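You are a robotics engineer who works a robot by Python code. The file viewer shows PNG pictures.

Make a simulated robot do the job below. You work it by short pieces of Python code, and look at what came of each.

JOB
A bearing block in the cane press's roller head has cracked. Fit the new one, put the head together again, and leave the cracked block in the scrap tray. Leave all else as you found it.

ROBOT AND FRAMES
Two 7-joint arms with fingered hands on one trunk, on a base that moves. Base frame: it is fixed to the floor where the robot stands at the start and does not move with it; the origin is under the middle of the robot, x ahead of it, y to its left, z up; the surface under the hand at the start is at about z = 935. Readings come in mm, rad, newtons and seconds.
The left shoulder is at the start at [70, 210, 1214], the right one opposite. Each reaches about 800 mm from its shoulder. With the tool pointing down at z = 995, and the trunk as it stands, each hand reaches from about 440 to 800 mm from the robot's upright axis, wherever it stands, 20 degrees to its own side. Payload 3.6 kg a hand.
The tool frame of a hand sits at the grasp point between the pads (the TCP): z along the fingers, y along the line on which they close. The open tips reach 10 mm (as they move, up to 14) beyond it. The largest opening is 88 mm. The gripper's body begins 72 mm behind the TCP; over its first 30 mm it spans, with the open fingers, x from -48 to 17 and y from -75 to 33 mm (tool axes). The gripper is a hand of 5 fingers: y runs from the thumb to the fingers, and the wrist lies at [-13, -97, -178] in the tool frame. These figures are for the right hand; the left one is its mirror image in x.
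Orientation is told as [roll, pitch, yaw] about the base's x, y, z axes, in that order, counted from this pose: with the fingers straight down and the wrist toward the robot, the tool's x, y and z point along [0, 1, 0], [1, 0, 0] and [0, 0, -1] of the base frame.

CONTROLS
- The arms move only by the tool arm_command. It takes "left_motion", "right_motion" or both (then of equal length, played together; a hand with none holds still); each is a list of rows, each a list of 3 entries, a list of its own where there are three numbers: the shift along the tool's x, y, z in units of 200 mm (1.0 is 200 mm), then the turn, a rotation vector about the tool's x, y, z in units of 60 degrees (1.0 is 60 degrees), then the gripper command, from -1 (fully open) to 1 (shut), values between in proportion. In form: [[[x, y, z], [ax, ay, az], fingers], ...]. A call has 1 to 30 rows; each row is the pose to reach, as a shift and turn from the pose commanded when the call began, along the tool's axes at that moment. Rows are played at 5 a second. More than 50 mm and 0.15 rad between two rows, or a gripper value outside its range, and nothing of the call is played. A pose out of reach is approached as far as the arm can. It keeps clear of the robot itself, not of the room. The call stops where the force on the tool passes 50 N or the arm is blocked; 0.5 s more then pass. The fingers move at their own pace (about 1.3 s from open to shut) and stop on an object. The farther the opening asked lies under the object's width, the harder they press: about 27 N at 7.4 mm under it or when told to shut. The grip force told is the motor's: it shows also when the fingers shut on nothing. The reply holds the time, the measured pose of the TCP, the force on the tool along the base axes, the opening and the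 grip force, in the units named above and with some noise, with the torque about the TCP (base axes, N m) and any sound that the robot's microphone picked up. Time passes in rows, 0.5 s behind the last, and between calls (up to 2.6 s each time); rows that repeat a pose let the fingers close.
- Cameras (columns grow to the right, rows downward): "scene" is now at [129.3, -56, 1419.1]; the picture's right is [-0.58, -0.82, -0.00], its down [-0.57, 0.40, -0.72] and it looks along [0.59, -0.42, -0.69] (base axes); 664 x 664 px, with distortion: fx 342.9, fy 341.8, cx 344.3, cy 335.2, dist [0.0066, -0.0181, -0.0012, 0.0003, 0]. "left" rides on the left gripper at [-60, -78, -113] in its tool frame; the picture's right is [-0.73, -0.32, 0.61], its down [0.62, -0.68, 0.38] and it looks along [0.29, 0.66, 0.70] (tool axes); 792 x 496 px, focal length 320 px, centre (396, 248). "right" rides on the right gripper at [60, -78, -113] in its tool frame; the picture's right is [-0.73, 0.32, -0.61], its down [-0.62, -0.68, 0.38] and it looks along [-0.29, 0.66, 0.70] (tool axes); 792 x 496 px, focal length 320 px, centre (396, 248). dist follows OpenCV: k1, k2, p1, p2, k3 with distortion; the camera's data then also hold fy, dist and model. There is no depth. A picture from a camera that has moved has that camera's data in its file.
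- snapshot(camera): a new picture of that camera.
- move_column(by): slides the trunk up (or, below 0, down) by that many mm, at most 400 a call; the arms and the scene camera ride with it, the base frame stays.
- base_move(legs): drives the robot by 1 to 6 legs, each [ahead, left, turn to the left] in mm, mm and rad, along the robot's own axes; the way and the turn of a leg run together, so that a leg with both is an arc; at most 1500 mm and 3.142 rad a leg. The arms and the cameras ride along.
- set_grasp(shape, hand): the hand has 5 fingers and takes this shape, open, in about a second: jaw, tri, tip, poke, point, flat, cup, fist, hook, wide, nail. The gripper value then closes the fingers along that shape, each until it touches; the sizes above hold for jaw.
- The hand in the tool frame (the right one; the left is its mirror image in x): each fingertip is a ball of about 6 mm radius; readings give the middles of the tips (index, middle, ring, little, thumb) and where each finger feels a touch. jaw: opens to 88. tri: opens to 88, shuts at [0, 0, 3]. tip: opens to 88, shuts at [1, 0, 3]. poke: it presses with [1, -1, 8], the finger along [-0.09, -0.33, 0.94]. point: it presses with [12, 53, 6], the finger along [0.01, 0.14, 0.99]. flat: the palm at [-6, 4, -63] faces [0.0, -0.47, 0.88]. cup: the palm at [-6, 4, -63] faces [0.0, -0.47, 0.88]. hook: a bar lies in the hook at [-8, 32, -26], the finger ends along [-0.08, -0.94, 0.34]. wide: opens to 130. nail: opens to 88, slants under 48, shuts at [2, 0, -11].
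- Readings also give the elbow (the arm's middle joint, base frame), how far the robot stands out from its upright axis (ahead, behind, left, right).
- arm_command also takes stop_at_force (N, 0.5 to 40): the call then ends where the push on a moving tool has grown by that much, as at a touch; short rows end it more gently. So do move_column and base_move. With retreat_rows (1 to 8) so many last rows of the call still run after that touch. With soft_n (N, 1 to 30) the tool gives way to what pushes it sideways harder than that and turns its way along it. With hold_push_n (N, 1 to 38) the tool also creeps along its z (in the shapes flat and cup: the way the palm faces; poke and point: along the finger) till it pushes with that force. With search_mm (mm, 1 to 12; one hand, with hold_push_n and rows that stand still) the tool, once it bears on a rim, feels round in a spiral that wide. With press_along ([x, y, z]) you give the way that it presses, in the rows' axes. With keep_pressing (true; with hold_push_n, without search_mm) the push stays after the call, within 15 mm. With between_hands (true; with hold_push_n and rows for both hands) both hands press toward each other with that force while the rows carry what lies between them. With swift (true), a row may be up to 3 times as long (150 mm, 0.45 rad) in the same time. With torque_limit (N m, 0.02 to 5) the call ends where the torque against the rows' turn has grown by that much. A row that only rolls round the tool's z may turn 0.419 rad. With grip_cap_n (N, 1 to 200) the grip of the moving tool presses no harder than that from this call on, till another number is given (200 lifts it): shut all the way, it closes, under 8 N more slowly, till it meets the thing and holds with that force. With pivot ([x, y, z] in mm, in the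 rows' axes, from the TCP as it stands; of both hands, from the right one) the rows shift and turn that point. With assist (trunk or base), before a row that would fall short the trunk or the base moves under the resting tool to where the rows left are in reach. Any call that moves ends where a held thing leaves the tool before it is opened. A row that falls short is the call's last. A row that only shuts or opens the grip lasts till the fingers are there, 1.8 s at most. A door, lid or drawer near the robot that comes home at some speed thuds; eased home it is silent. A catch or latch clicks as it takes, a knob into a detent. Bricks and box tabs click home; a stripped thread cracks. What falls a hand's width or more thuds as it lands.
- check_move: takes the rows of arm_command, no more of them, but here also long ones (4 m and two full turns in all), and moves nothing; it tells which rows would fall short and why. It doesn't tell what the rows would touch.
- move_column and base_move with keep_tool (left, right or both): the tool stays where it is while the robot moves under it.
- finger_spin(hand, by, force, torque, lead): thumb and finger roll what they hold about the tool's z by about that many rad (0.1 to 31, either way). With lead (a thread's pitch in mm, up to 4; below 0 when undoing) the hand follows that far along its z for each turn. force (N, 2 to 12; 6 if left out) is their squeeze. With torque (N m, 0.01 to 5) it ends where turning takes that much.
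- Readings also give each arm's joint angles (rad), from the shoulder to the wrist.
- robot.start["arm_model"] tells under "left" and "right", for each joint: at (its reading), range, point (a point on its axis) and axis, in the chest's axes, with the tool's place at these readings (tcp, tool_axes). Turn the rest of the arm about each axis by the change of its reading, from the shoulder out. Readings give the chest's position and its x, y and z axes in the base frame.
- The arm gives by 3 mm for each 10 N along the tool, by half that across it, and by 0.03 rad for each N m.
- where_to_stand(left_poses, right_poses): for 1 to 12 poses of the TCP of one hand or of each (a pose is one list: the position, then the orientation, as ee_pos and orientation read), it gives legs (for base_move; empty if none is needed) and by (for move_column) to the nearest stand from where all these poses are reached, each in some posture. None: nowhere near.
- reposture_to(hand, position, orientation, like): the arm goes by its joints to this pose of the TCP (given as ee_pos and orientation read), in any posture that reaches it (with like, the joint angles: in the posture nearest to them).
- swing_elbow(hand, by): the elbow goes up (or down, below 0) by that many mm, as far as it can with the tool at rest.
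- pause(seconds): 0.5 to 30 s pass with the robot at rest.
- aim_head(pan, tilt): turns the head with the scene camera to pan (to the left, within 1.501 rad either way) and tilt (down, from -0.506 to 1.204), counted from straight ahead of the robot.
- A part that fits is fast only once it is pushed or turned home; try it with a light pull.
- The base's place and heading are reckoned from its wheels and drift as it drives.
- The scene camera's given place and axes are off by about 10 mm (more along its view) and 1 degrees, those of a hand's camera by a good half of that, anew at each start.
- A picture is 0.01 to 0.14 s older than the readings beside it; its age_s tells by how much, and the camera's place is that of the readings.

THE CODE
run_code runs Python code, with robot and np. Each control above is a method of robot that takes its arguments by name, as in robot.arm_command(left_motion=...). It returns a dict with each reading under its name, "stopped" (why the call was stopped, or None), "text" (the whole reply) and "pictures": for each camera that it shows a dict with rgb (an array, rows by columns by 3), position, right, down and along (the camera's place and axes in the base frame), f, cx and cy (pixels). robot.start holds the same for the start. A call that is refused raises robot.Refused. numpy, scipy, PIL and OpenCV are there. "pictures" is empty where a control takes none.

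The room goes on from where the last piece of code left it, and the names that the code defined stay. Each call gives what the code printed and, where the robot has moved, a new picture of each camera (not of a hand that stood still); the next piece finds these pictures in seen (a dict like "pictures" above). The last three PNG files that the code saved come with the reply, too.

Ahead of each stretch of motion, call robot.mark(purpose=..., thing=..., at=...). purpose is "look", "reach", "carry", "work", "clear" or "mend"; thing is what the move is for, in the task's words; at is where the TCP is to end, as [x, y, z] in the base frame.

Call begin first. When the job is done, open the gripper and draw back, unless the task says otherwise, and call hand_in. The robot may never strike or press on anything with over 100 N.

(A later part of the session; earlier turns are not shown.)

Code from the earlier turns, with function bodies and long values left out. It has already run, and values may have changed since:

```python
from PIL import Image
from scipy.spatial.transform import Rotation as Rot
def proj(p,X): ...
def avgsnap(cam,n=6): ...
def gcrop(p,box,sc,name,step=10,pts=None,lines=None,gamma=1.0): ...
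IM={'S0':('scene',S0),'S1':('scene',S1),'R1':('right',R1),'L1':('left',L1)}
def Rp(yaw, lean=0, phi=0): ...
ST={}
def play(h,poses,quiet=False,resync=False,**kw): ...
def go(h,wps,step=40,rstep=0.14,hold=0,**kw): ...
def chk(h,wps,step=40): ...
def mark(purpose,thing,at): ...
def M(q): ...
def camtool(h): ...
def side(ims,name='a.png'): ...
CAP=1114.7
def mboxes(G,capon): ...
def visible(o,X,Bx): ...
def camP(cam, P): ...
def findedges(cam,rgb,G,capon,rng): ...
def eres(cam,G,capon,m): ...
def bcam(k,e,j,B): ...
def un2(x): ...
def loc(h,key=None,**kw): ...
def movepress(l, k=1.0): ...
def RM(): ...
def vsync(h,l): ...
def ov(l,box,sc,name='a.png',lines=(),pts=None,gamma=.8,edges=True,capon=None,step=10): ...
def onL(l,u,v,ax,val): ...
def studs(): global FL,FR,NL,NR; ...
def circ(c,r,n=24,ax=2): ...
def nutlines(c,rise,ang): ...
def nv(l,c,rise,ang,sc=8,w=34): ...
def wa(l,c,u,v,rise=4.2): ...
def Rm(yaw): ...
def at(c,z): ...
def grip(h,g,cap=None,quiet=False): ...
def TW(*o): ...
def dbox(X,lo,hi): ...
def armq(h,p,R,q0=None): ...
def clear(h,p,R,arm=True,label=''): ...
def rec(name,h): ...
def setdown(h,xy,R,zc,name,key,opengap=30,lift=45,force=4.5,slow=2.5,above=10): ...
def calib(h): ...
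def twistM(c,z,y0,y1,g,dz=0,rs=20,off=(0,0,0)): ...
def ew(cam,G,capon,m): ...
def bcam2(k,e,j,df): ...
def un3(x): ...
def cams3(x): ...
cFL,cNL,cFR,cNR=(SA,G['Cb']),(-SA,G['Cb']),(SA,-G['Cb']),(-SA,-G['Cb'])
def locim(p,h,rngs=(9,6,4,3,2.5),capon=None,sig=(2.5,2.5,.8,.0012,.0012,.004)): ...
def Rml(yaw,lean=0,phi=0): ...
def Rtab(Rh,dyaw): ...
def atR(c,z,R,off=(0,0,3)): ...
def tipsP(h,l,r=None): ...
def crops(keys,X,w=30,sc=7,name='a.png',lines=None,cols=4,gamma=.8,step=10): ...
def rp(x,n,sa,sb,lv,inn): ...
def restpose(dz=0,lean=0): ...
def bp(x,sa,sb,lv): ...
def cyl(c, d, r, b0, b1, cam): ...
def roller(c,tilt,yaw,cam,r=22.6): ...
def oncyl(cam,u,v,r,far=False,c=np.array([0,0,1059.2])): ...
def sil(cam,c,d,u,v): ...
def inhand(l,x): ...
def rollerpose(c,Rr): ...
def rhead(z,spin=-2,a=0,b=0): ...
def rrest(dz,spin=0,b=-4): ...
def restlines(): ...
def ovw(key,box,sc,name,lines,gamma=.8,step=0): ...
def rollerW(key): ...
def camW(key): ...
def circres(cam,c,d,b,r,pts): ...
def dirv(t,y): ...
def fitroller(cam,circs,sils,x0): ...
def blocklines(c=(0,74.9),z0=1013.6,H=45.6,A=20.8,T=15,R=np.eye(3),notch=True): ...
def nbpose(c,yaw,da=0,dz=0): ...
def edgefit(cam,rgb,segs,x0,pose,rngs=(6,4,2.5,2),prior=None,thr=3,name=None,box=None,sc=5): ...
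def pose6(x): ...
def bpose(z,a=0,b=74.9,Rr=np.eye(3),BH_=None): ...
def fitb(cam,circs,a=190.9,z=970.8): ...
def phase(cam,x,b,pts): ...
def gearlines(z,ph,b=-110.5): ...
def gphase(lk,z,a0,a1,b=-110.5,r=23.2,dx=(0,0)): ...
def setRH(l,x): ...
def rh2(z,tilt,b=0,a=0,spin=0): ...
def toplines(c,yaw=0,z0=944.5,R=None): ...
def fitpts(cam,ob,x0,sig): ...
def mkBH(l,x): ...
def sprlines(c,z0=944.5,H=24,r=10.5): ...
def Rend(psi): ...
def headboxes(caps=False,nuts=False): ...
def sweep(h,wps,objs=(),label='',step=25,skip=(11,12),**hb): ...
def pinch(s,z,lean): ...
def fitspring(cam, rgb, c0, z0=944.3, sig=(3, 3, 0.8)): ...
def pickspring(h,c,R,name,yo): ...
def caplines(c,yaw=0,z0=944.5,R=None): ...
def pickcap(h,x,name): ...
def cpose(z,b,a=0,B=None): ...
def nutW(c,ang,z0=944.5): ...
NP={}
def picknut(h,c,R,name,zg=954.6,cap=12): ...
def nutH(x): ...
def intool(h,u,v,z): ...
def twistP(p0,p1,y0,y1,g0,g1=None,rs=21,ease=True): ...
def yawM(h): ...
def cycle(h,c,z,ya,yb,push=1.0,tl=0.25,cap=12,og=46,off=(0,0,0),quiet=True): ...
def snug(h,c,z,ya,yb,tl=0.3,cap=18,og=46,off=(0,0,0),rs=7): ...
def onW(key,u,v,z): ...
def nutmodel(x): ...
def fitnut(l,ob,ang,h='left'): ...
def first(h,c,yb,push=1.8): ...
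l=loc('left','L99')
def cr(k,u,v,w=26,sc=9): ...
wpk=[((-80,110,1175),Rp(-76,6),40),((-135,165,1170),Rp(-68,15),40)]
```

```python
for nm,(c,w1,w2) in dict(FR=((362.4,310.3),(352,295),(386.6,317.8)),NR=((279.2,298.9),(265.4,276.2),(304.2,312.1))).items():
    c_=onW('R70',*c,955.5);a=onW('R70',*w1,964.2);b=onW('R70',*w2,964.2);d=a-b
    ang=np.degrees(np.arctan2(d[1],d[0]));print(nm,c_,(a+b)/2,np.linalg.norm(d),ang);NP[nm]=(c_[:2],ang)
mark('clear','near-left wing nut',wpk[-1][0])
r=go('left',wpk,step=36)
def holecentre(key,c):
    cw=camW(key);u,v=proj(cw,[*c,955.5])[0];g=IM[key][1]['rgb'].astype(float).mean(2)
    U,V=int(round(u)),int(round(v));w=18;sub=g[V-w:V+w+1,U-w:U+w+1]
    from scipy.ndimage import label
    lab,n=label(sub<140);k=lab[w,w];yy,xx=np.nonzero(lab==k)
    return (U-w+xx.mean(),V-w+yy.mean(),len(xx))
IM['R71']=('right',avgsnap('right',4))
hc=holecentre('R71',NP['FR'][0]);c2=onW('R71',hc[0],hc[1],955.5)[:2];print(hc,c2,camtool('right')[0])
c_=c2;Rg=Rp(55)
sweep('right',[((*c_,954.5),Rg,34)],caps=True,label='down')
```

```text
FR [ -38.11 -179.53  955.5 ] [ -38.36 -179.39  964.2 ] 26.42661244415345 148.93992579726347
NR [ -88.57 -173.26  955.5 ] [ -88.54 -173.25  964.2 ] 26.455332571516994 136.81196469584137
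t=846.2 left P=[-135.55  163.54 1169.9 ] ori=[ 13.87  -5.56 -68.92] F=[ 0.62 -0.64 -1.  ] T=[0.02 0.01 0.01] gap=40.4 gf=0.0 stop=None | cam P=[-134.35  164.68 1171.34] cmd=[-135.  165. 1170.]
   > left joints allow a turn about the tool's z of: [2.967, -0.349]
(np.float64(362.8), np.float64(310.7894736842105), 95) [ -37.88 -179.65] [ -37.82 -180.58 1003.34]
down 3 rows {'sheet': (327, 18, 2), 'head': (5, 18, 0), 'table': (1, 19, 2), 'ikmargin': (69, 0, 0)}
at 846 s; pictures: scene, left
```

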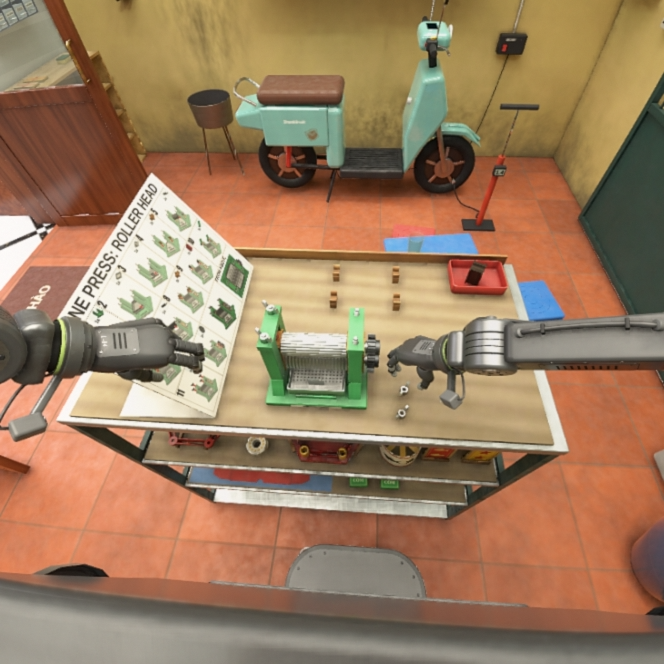

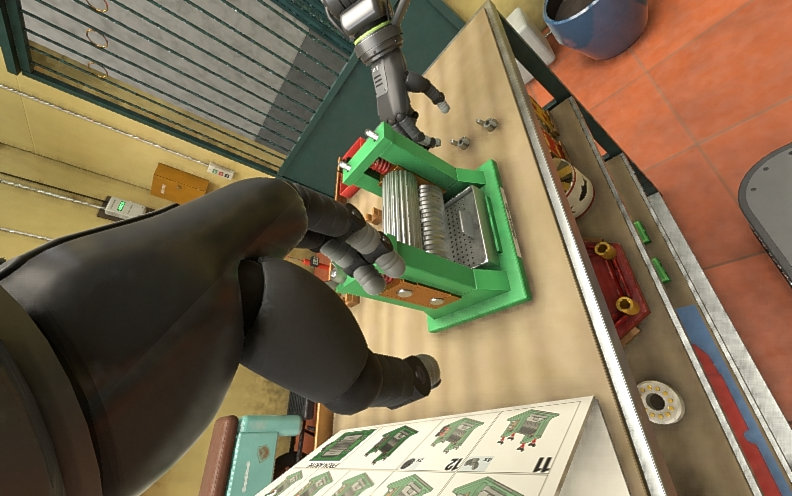

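```python
p_,R_=camtool('right');ST['right']['p']=p_;ST['right']['R']=R_
Rg=Rp(56)
mark('reach','far-right wing nut',[*c2,954.7])
r=go('right',[(np.r_[c2,976]-Rg@[0,1.2,0],Rg,33)],step=12,stop_at_force=6)
IM['R72']=('right',avgsnap('right',4))
hc=holecentre('R72',c2);c3=onW('R72',hc[0],hc[1],955.5)[:2];print(hc,c3)
u,v=hc[:2];ovw('R72',(u-60,v-60,u+60,v+60),7,'a.png',nutW(c3,NP['FR'][1]),step=10)
lr=loc('right')
```

```text
t=847.9 right P=[ -38.95 -180.    977.8 ] ori=[-0.23 -0.06 56.1 ] F=[ 0.16 -0.16 -0.3 ] T=[-0.02 -0.01 -0.01] gap=32.8 gf=0.0 stop=None | cam P=[ -38.63 -180.6   978.09] cmd=[ -38.55 -180.65  976.  ]
   > right joints allow a turn about the tool's z of: [2.618, -0.175]
(np.float64(388.9770992366412), np.float64(299.0381679389313), 131) [ -36.81 -178.86]
loc right: tool in head frame [ -31.31 -175.22  977.19] ori [-0.16 -0.05 55.41] corr [ 0.66  1.3  -0.82] [-0.    0.03 -0.05] n=78 med=0.74 sd=[0.5  0.55 0.29]
at 848 s; pictures: scene, right, a.png
```

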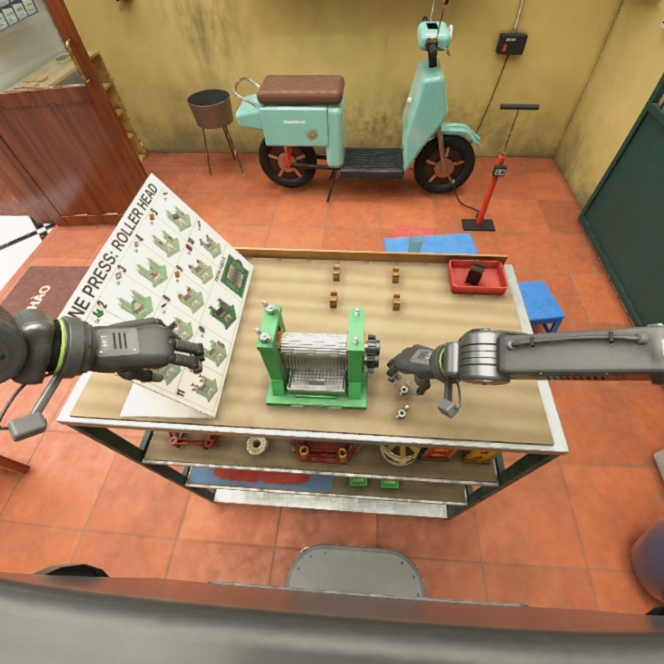

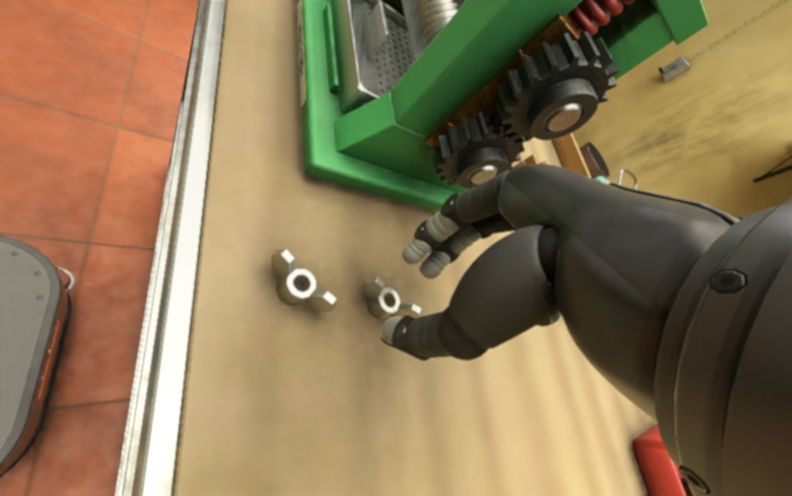

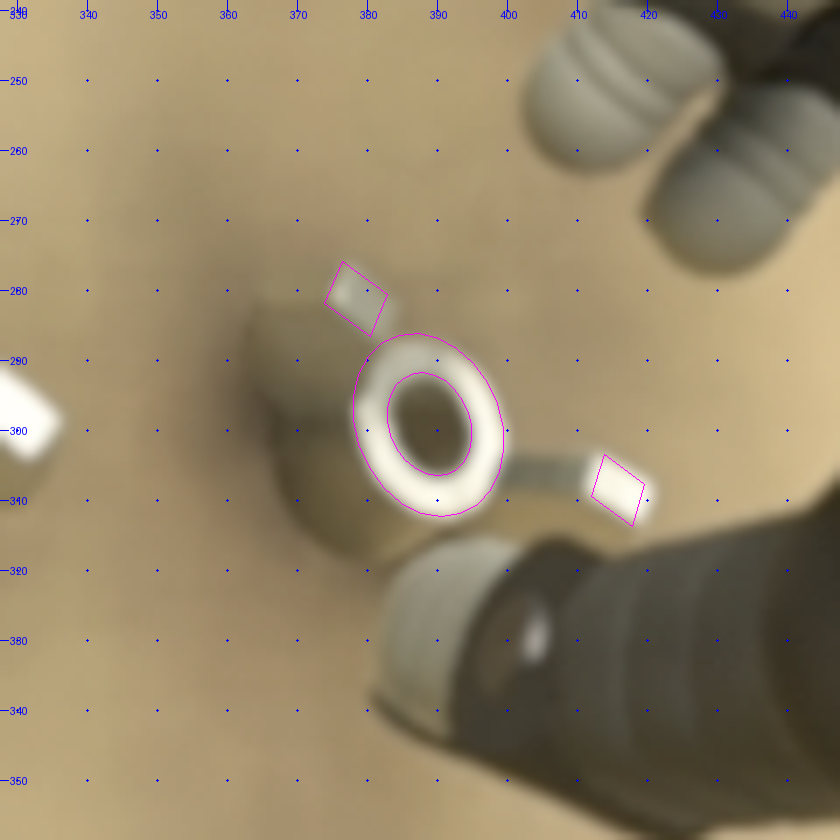

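```python
r=picknut('right',np.array([-37.5,-179.1]),Rp(57),'far-right wing nut',zg=955.2)
IM['R73']=('right',avgsnap('right',4))
u,v=proj(camW('R73'),[-37.5,-179.1,955.5])[0];ovw('R73',(u-50,v-50,u+50,v+50),8,'a.png',nutW((-37.5,-179.1),NP['FR'][1]),step=10)
YR0,YR1=126,-58
p0=ST['right']['p'].copy()
wps=[(p0+[0,-3,50],None,None),((-30,-178,1105),Rp(64),None),((-8,-135,1158),Rp(92),None),(at(cFR,1154),Rm(YR0-5),None),(at(cFR,1145),Rm(YR0),None)]
sweep('right',wps,caps=True,label='carry');chk('right',wps)
for y in (-45,-55,-60):
    print(y);chk('right',wps+[(at(cFR,1128),None,None),(None,Rm(40),None),(None,Rm(y),None)])
```

```text
t=849.6 right P=[ -39.54 -179.45  954.2 ] ori=[ 0.06 -0.29 57.02] F=[-0.02  0.41  0.4 ] T=[ 0.01 -0.01 -0.05] gap=27.2 gf=0.0 stop=None | cam P=[ -38.38 -180.16  955.82] cmd=[ -38.04 -179.94  955.2 ]
   > right joints allow a turn about the tool's z of: [1.222, -0.175]
t=851.0 right P=[ -39.42 -179.83  953.8 ] ori=[ 0.06 -0.29 57.02] F=[-1.35  0.31  1.8 ] T=[-0.04  0.01  0.01] gap=11.6 gf=11.6 stop=None | cam P=[ -38.32 -180.51  955.46] cmd=[ -38.04 -179.94  955.2 ]
   > left_mean force: [-0.03, 0.09, -0.01]
   > right_mean force: [-0.1, 0.32, -0.27]
   > right_touch: [[4.6, 7.9, 2.7], [-4.7, 9.2, 4.2], -, -, [-0.3, -5.5, 2.3]]
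   > right joints allow a turn about the tool's z of: [1.222, -0.175]
[[8.1, 9.4, 3.4], [-7.1, 12.8, 2.3], [-21.2, -6.0, -49.4], [-30.3, -5.4, -55.4], [0.7, -9.3, 0.9]]
carry 21 rows {'sheet': (306, 19, 20), 'head': (5, 18, 5), 'table': (12, 19, 0), 'ikmargin': (8, 0, 20)}
every row is in reach
right fingertips at the last pose, as now bent (base frame): [[506.0, -257.0, 1142.0], [520.0, -251.0, 1142.0], [539.0, -263.0, 1195.0], [547.0, -260.0, 1200.0], [519.0, -273.0, 1144.0]]
-45
every row is in reach
right fingertips at the last pose, as now bent (base frame): [[529.0, -269.0, 1125.0], [517.0, -278.0, 1124.0], [496.0, -269.0, 1178.0], [488.0, -273.0, 1183.0], [514.0, -256.0, 1127.0]]
-55
every row is in reach
right fingertips at the last pose, as now bent (base frame): [[528.0, -271.0, 1125.0], [514.0, -278.0, 1124.0], [495.0, -265.0, 1178.0], [487.0, -268.0, 1183.0], [515.0, -255.0, 1127.0]]
-60
every row is in reach
right fingertips at the last pose, as now bent (base frame): [[527.0, -272.0, 1125.0], [513.0, -277.0, 1124.0], [495.0, -263.0, 1178.0], [487.0, -266.0, 1183.0], [516.0, -255.0, 1127.0]]
at 851 s; pictures: scene, right, a.png
```

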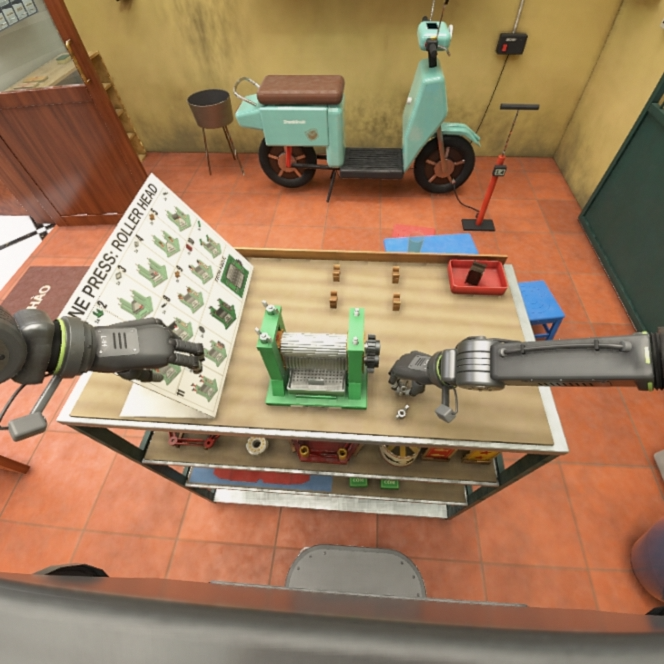

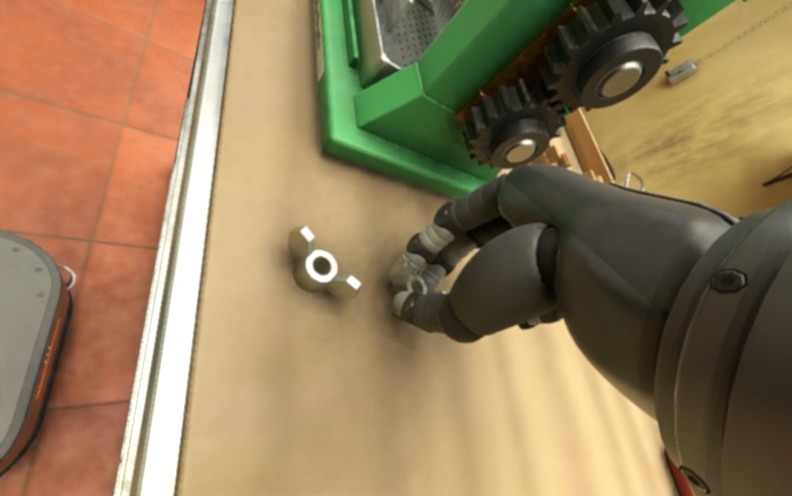

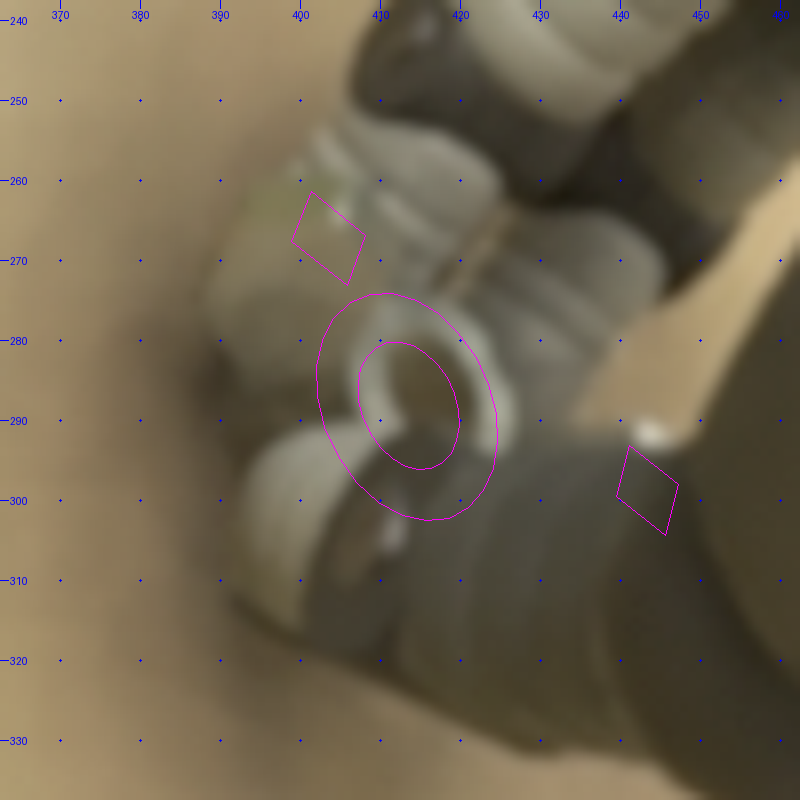

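```python
YR0,YR1=126,-56
wps=[(p0+[-2,-8,40],None,None),((-32,-186,1105),Rp(64),None),((-8,-138,1158),Rp(92),None),(at(cFR,1154),Rm(YR0-5),None),(at(cFR,1145),Rm(YR0),None)]
sweep('right',wps,caps=True,label='carry')
mark('carry','far-right wing nut',at(cFR,CAP+15))
r=go('right',wps,step=36)
p=avgsnap('right',6);IM['R74']=('right',p);l=locim(p,'right');print(l['p'],l['x'],l['n'],l['med'])
u,v=proj(l['cam'],[*cFR,1138])[0]
ov(l,(u-50,v-50,u+50,v+50),9,'a.png',lines=[circ([*cFR,1128.7],2.8),circ([*cFR,1127.5],4),circ([*cFR,CAP],4)],edges=False)
u,v=proj(l['cam'],[*cNR,1120])[0]
ov(l,(u-50,v-50,u+50,v+50),7,'b.png',lines=[circ([*cNR,1128.7],2.8),circ([*cNR,1127.5],4),circ([*cNR,CAP],4)],edges=True)
print(r['right_fingertips'])
```

```text
carry 21 rows {'sheet': (306, 19, 20), 'head': (7, 18, 0), 'table': (10, 19, 0), 'ikmargin': (8, 0, 20)}
t=854.9 right P=[  20.56  -77.06 1144.4 ] ori=[  0.17  -0.17 126.69] F=[-0.16  0.16  0.  ] T=[-0.02  0.03 -0.01] gap=9.1 gf=12.1 stop=None | cam P=[  22.49  -77.24 1144.25] cmd=[  22.32  -78.46 1145.  ]
   > right_touch: [[4.3, 6.0, 2.9], [-5.2, 8.5, 4.1], -, -, [-0.6, -5.1, 3.3]]
   > right joints allow a turn about the tool's z of: [1.047, -0.175]
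[  29.69  -72.52 1143.8 ] [-0.8   1.14 -0.45  0.   -0.   -0.  ] 214 0.3211268436428144
[[7.8, 8.2, 3.4], [-7.4, 10.8, 3.1], [-20.7, -2.3, -55.2], [-31.0, -4.1, -58.5], [-0.4, -9.4, 0.9]]
at 855 s; pictures: scene, right, a.png, b.png
```

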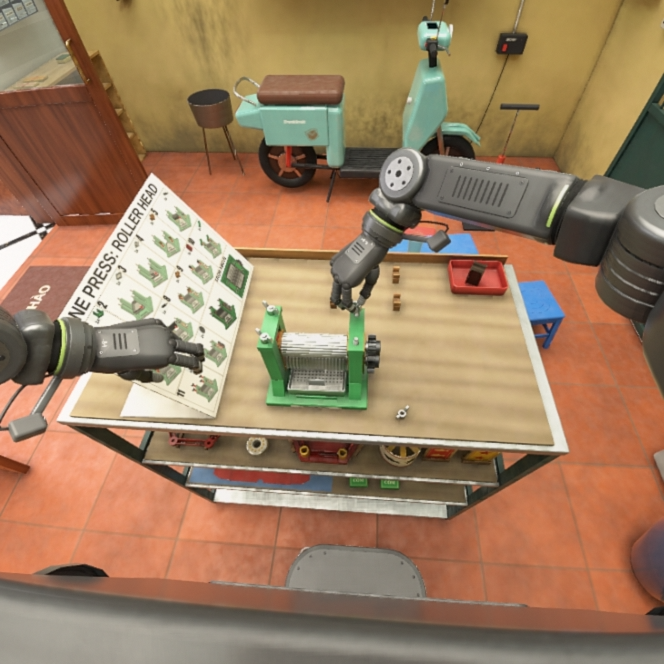

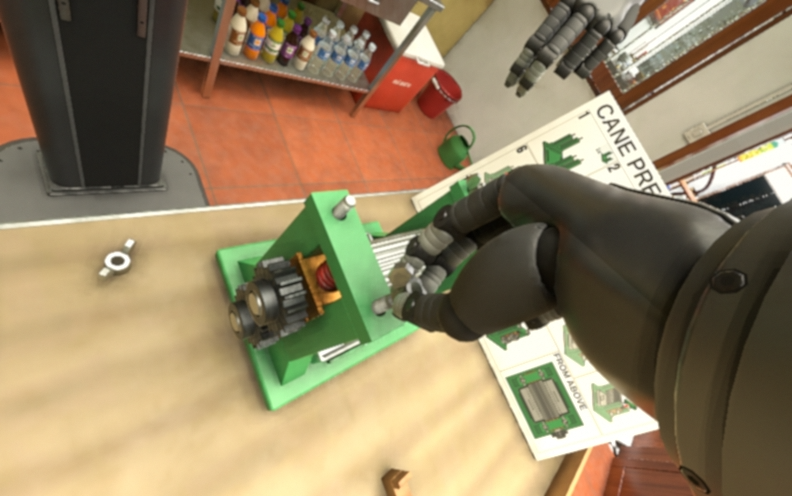

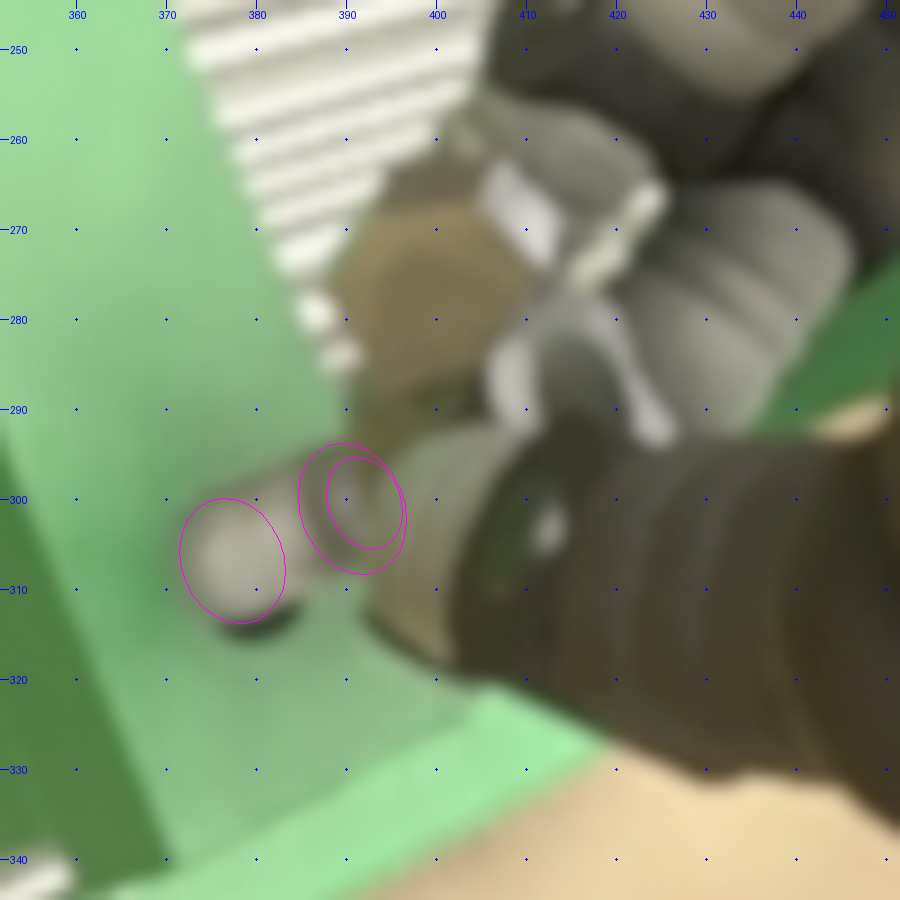

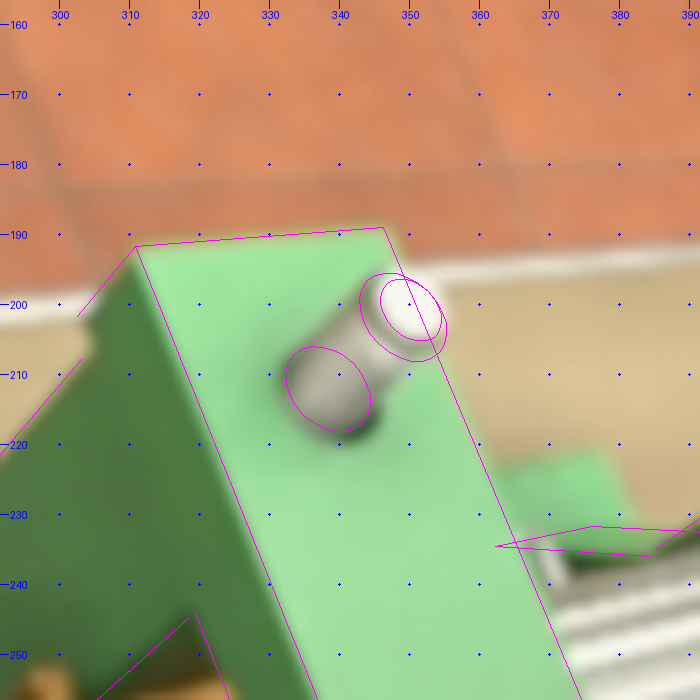

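```python
NCEN=(-0.2,1.6,2.5)
ob=[((0,0,11),(416,288.2)),((0,0,11),(416,288.2)),((10.4,2,19.25),(411.7,274.3)),((15.9,2,20.2),(405,267.3)),((18.6,2,14.05),(393.5,268.2)),((16.4,2,6.9),(387.5,278.5)),((15.9,-2,20.2),(407.8,262))]
xn=fitnut(l,ob,218,'right')
ov(l,(365,245,460,325),10,'a.png',lines=nutmodel(xn),edges=False)
```

```text
bottom [  29.68  -71.71 1133.83] tilt [-6.46 -1.82] ang 222.10055736286824 sd [0.34 0.65 0.64 1.44 1.23 1.2 ] res [ 0.6  0.4  0.6  0.4  1.5  0.3  1.2  0.2 -1.1  1.9 -1.6 -2.1 -1.2 -1.4 -0.7 -0.3  1.  -0.8 -0.2]
at 855 s; pictures: a.png
```

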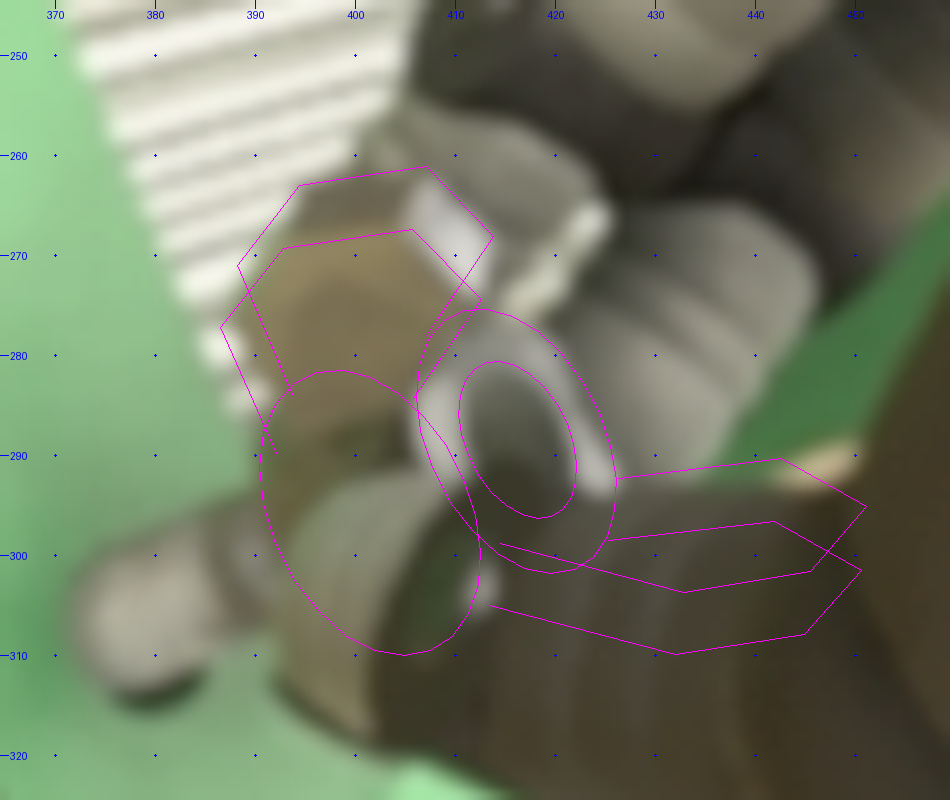

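```python
def lowernut(h,l,xn,c,k=0.8):
    vsync(h,l)
    Rn=Rot.from_rotvec(xn[3:]).as_matrix();zn=Rn[:,2];rv=np.cross(zn,[0,0,1.])*k;Rc=Rot.from_rotvec(rv).as_matrix()
    d=Rc@(l['p']-xn[:3]);R=RM()@Rc@l['R']
    f=lambda z:M(np.array([c[0],c[1],z])+d)
    return go(h,[(f(1132.5),R,None),(f(1130),R,None),(f(CAP+2),R,None)],step=2.2,rstep=0.05,stop_at_force=4.5)
r=lowernut('right',l,xn,(30.0,-74.8))
p=avgsnap('right',6);IM['R75']=('right',p);l=locim(p,'right');print(l['p'],l['x'],l['n'],l['med'],r['right_fingertips'])
u,v=proj(l['cam'],[*cFR,1130])[0]
ov(l,(u-45,v-45,u+45,v+45),9,'a.png',lines=[circ([*cFR,1128.7],2.8),circ([*cFR,CAP+16],7.1)],edges=False)
```

```text
t=858.0 right P=[  22.72  -83.61 1130.3 ] ori=[ -1.95  -5.21 126.86] F=[-2.16 -0.47  0.4 ] T=[ 0.01 -0.04  0.01] gap=9.0 gf=12.4 stop=stopped in row 12 (right hand): the force on the tool changed by as much as was asked; the commanded pose now lies on the row's line, as far along as the tool got | cam P=[  23.06  -81.65 1131.06] cmd=[  22.89  -82.63 1130.68]
   > right_touch: [[4.3, 6.6, 3.1], [-5.3, 7.7, 4.9], -, -, [0.3, -5.0, 3.2]]
   > right joints allow a turn about the tool's z of: [1.047, -0.175]
   > stopped in row 12 (right hand): the force on the tool changed by as much as was asked; the commanded pose now lies on the row's line, as far along as the tool got
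[  29.78  -77.11 1130.39] [-0.63  0.98 -0.68  0.   -0.    0.  ] 187 0.2924704598717803 [[7.8, 8.2, 3.4], [-6.9, 10.7, 3.2], [-20.7, -2.3, -55.2], [-31.0, -4.1, -58.5], [-0.4, -9.4, 0.9]]
at 858 s; pictures: scene, right, a.png
```

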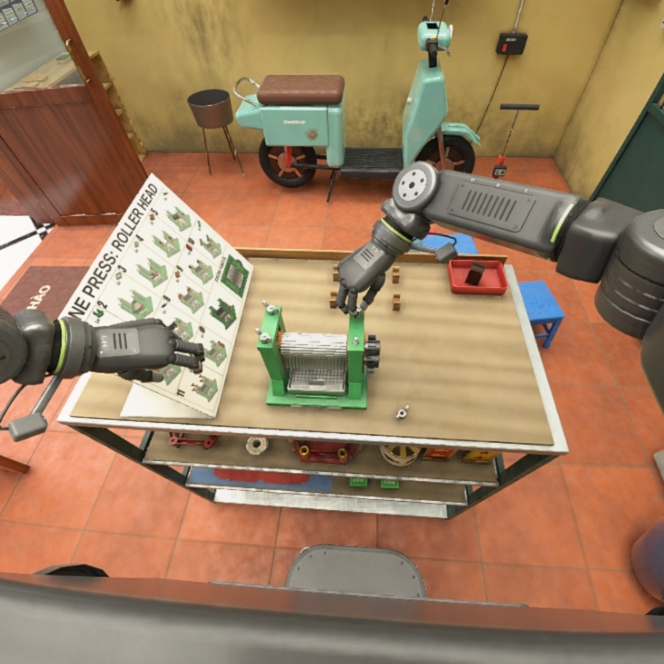

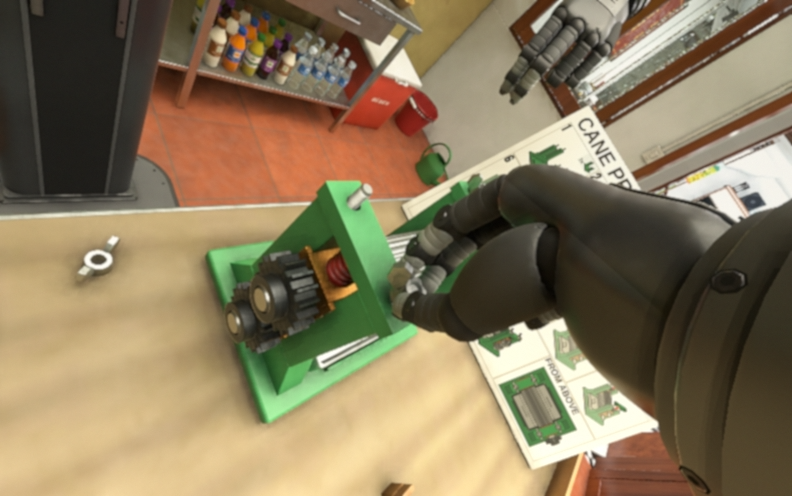

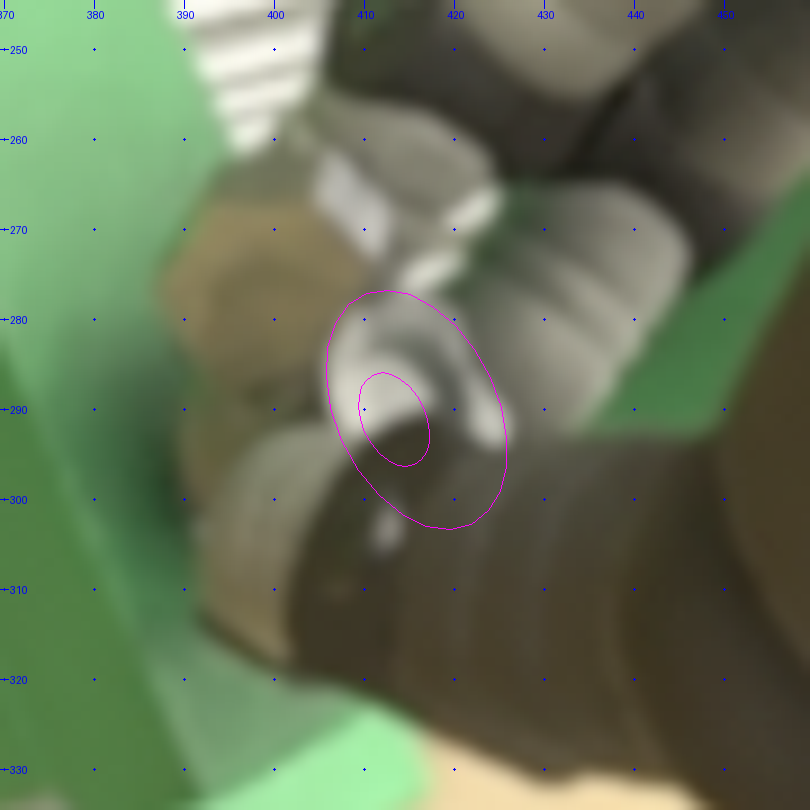

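```python
vsync('right',l)
OFFR=np.array([0,1.2,0])
def firstR(h,c,yb,push=1.8):
    p0=ST[h]['p'].copy();y0=yawM(h);pa=at(c,p0[2]-push)-Rm(y0)@np.array([0,1.7,0])
    pe=at(c,pa[2]-0.8)-Rm(yb)@OFFR
    return play(h,[(pa,Rm(y0),5)]+twistP(pa,pe,y0,yb,5),torque_limit=0.3)
mark('work','far-right wing nut',at(cFR,CAP+13))
r=firstR('right',cFR,YR1)
if not r['stopped']:
  for k in range(2):
    r=cycle('right',cFR,1128.4-0.62*k,YR0+1,YR1,og=45,off=OFFR)
    if r['stopped']: break
p=avgsnap('right',6);IM['R76']=('right',p);l=locim(p,'right');print(l['p'],l['x'],l['n'],l['med'],r['right_fingertips'])
u,v=proj(l['cam'],[*cFR,1130])[0]
ov(l,(u-45,v-45,u+45,v+45),9,'a.png',lines=[circ([*cFR,1128.7],2.8),circ([*cFR,CAP+14.1],7.1)],edges=False)
```

```text
t=861.1 right P=[  22.21  -78.32 1131.2 ] ori=[ -0.06   0.23 -55.28] F=[0.89 0.49 3.9 ] T=[-0.    0.01  0.03] gap=9.2 gf=11.9 stop=None | cam P=[  22.45  -77.35 1128.16] cmd=[  21.64  -77.47 1127.79]
   > right_touch: [[4.4, 5.5, 2.6], [-5.8, 7.7, 6.5], -, -, [-0.6, -6.0, 2.8]]
   > right joints allow a turn about the tool's z of: [0.349, -1.92]
t 869.1 z 1127.8 yaw -56 F [-1.0, 0.7, 0.8] T [0.0, -0.01, 0.05] gap 9.0 None []
t 876.8 z 1126.4 yaw -56 F [2.0, 3.0, -0.1] T [0.05, 0.01, 0.04] gap 11.0 None []
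[  29.62  -73.85 1125.37] [-0.47  0.25 -0.43 -0.   -0.   -0.  ] 238 0.2683607528121703 [[7.0, 8.8, 2.9], [-8.0, 11.2, 3.3], [-20.9, -4.2, -54.8], [-30.9, -4.1, -59.4], [-0.8, -9.8, 2.7]]
at 877 s; pictures: scene, right, a.png
```

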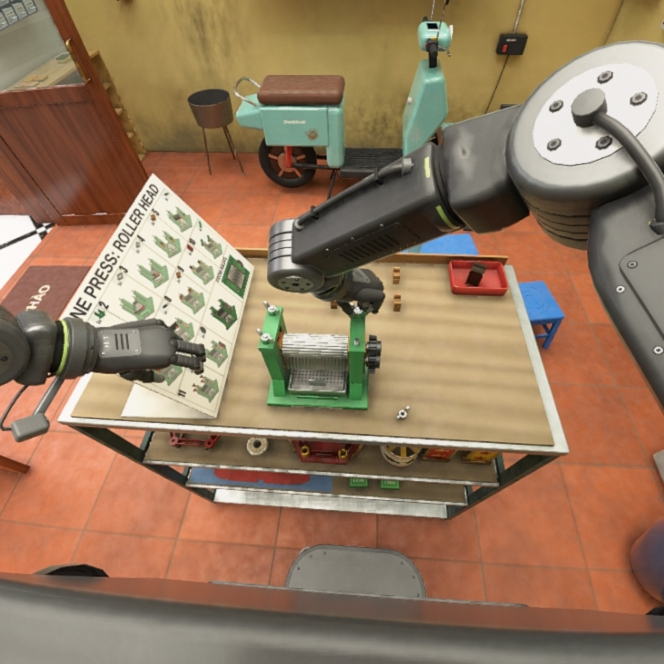

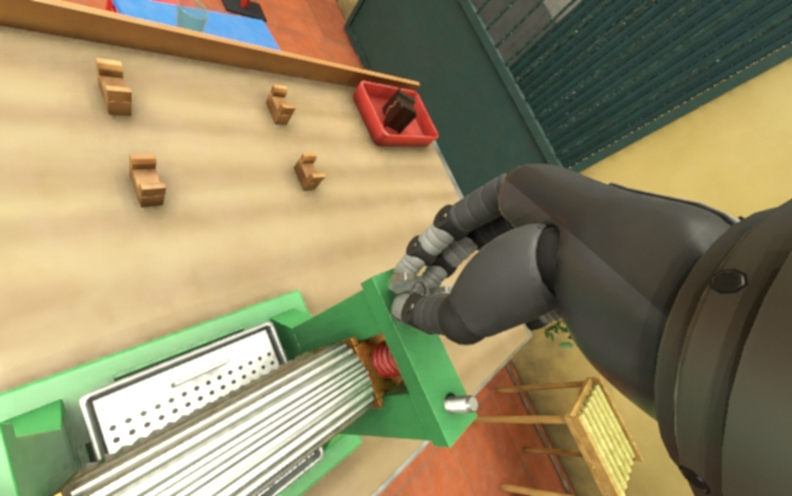

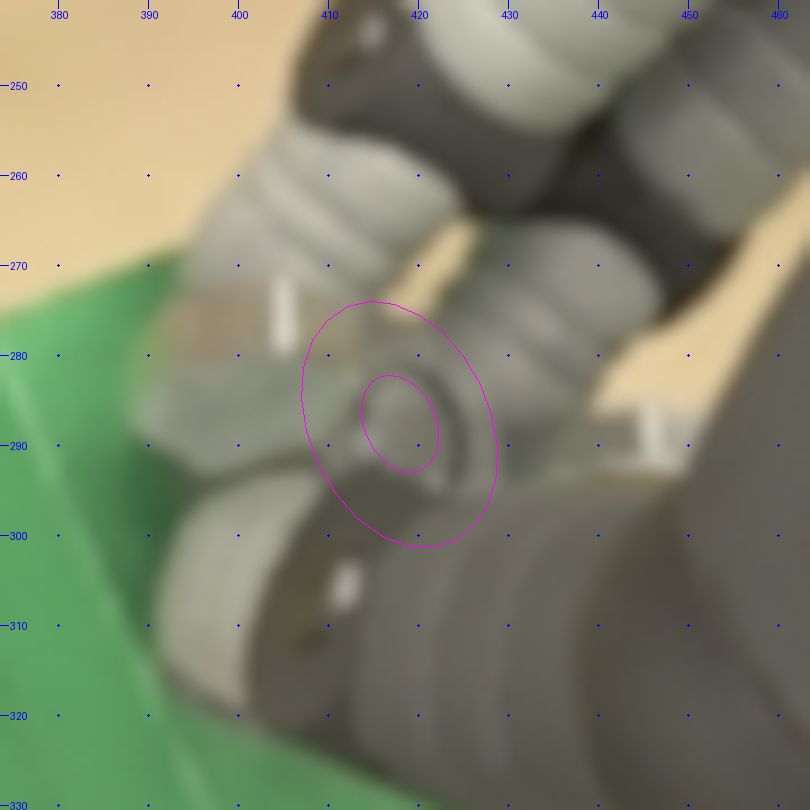

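```python
mark('work','far-right wing nut',at(cFR,CAP+11.5))
for k,z in enumerate((1127.4,1127.0,1126.8,1126.6,1126.5)):
    r=cycle('right',cFR,z,YR0+1,YR1,push=-0.3,tl=0.2,og=45,off=OFFR)
    if r['stopped']: break
p=avgsnap('right',6);IM['R77']=('right',p);l=locim(p,'right');print(l['p'],l['x'],l['n'],l['med'],r['right_fingertips'])
u,v=proj(l['cam'],[*cFR,1130])[0]
ov(l,(u-45,v-45,u+45,v+45),9,'a.png',lines=[circ([*cFR,1128.7],2.8),circ([*cFR,CAP+11.0],7.1)],edges=False)
```

```text
t 884.1 z 1128.2 yaw -56 F [-3.0, 2.1, -0.8] T [0.02, 0.01, 0.0] gap 10.9 None []
t 891.6 z 1126.3 yaw -56 F [0.2, 2.9, 1.0] T [0.02, -0.03, 0.04] gap 11.8 None []
t 899.0 z 1126.3 yaw -56 F [0.4, 0.8, 0.4] T [-0.02, 0.01, 0.03] gap 10.9 None []
t 906.7 z 1125.8 yaw -56 F [-1.0, 2.3, -0.5] T [-0.03, 0.02, 0.02] gap 11.2 None []
t 914.4 z 1126.0 yaw -56 F [0.1, 2.6, 0.6] T [0.0, 0.0, 0.05] gap 10.3 None []
[  29.89  -74.   1125.35] [-1.52  1.67 -0.95 -0.   -0.   -0.  ] 243 0.2549632525627507 [[6.4, 9.5, 2.9], [-7.4, 11.3, 2.8], [-20.9, -4.2, -54.8], [-31.5, -5.4, -59.1], [-0.2, -10.2, 2.8]]
at 914 s; pictures: scene, a.png
```

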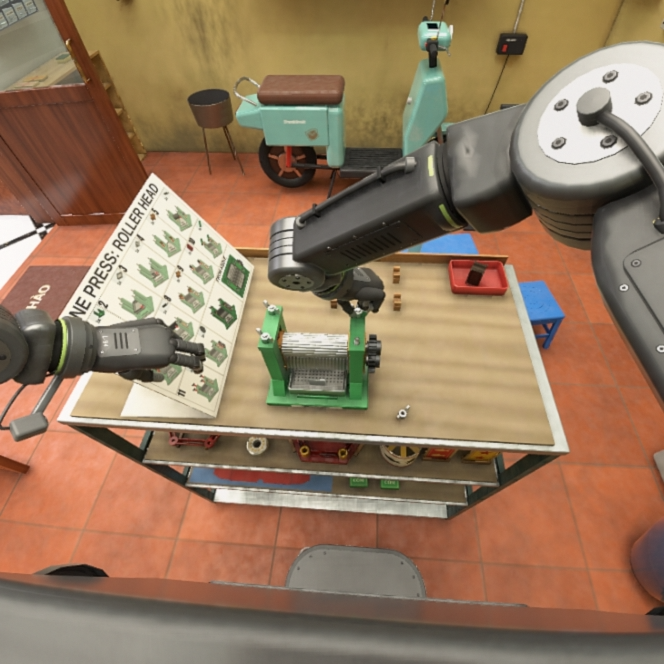

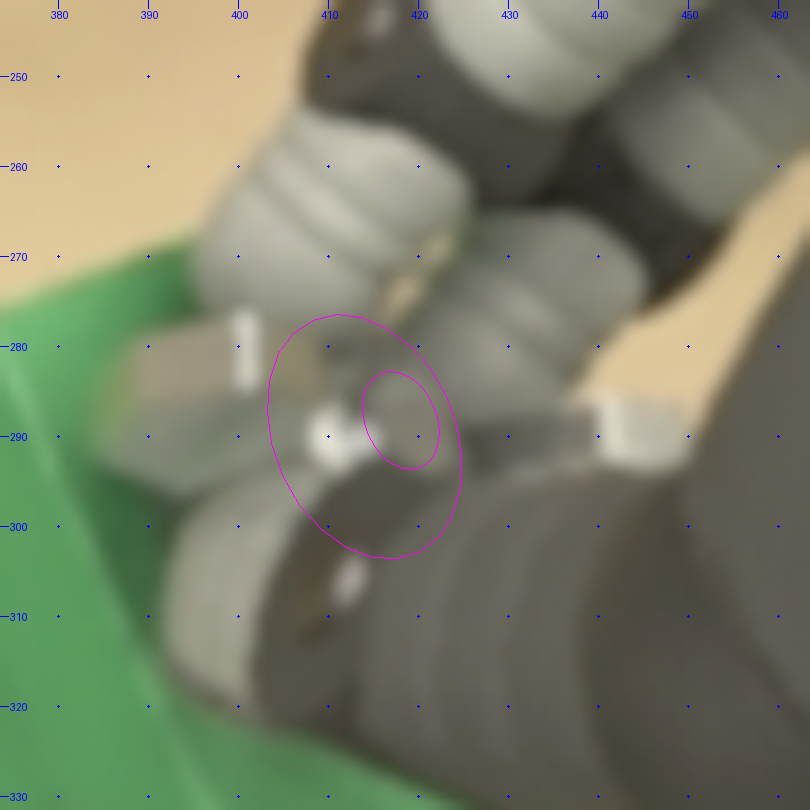

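```python
r=snug('right',cFR,1126.6,124,-56,tl=0.31,og=45,off=OFFR)
p=avgsnap('right',6);IM['R78']=('right',p);l=locim(p,'right');print(l['p'],l['x'],l['n'],l['med'])
u,v=proj(l['cam'],[*cFR,1130])[0]
ov(l,(u-50,v-50,u+50,v+50),8,'a.png',lines=[circ([*cFR,1128.7],2.8),circ([*cFR,CAP+11.0],7.1)],edges=False)
```

```text
gripped [-4.1, -2.0, 0.7] [-0.01, 0.05, 0.04] 7.1 10.6
t=925.9 right P=[  21.52  -76.12 1127.8 ] ori=[  0.34   0.11 -10.08] F=[-1.08  1.76 -0.3 ] T=[ 0.02 -0.02  0.25] gap=8.2 gf=13.1 stop=stopped in row 21 (right hand): the torque grew by the amount asked; the commanded pose is now the measured one | cam P=[  23.4   -77.14 1126.39] cmd=[  22.46  -76.63 1127.09]
   > right_touch: [[2.7, 4.0, 2.7], [-8.0, 11.0, 3.2], -, -, [0.2, -6.4, 2.6]]
   > right joints allow a turn about the tool's z of: [1.222, -1.047]
   > stopped in row 21 (right hand): the torque grew by the amount asked; the commanded pose is now the measured one
[[6.9, 5.7, 2.1], [-6.2, 13.1, 4.1], [-20.4, -3.5, -54.8], [-30.4, -4.9, -58.4], [-1.2, -9.3, 2.2]] yaw -10.737273839697151
[  30.2   -71.62 1127.03] [-0.64  2.34  0.53 -0.   -0.   -0.  ] 281 1.0621717173032088
at 926 s; pictures: scene, right, a.png
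```

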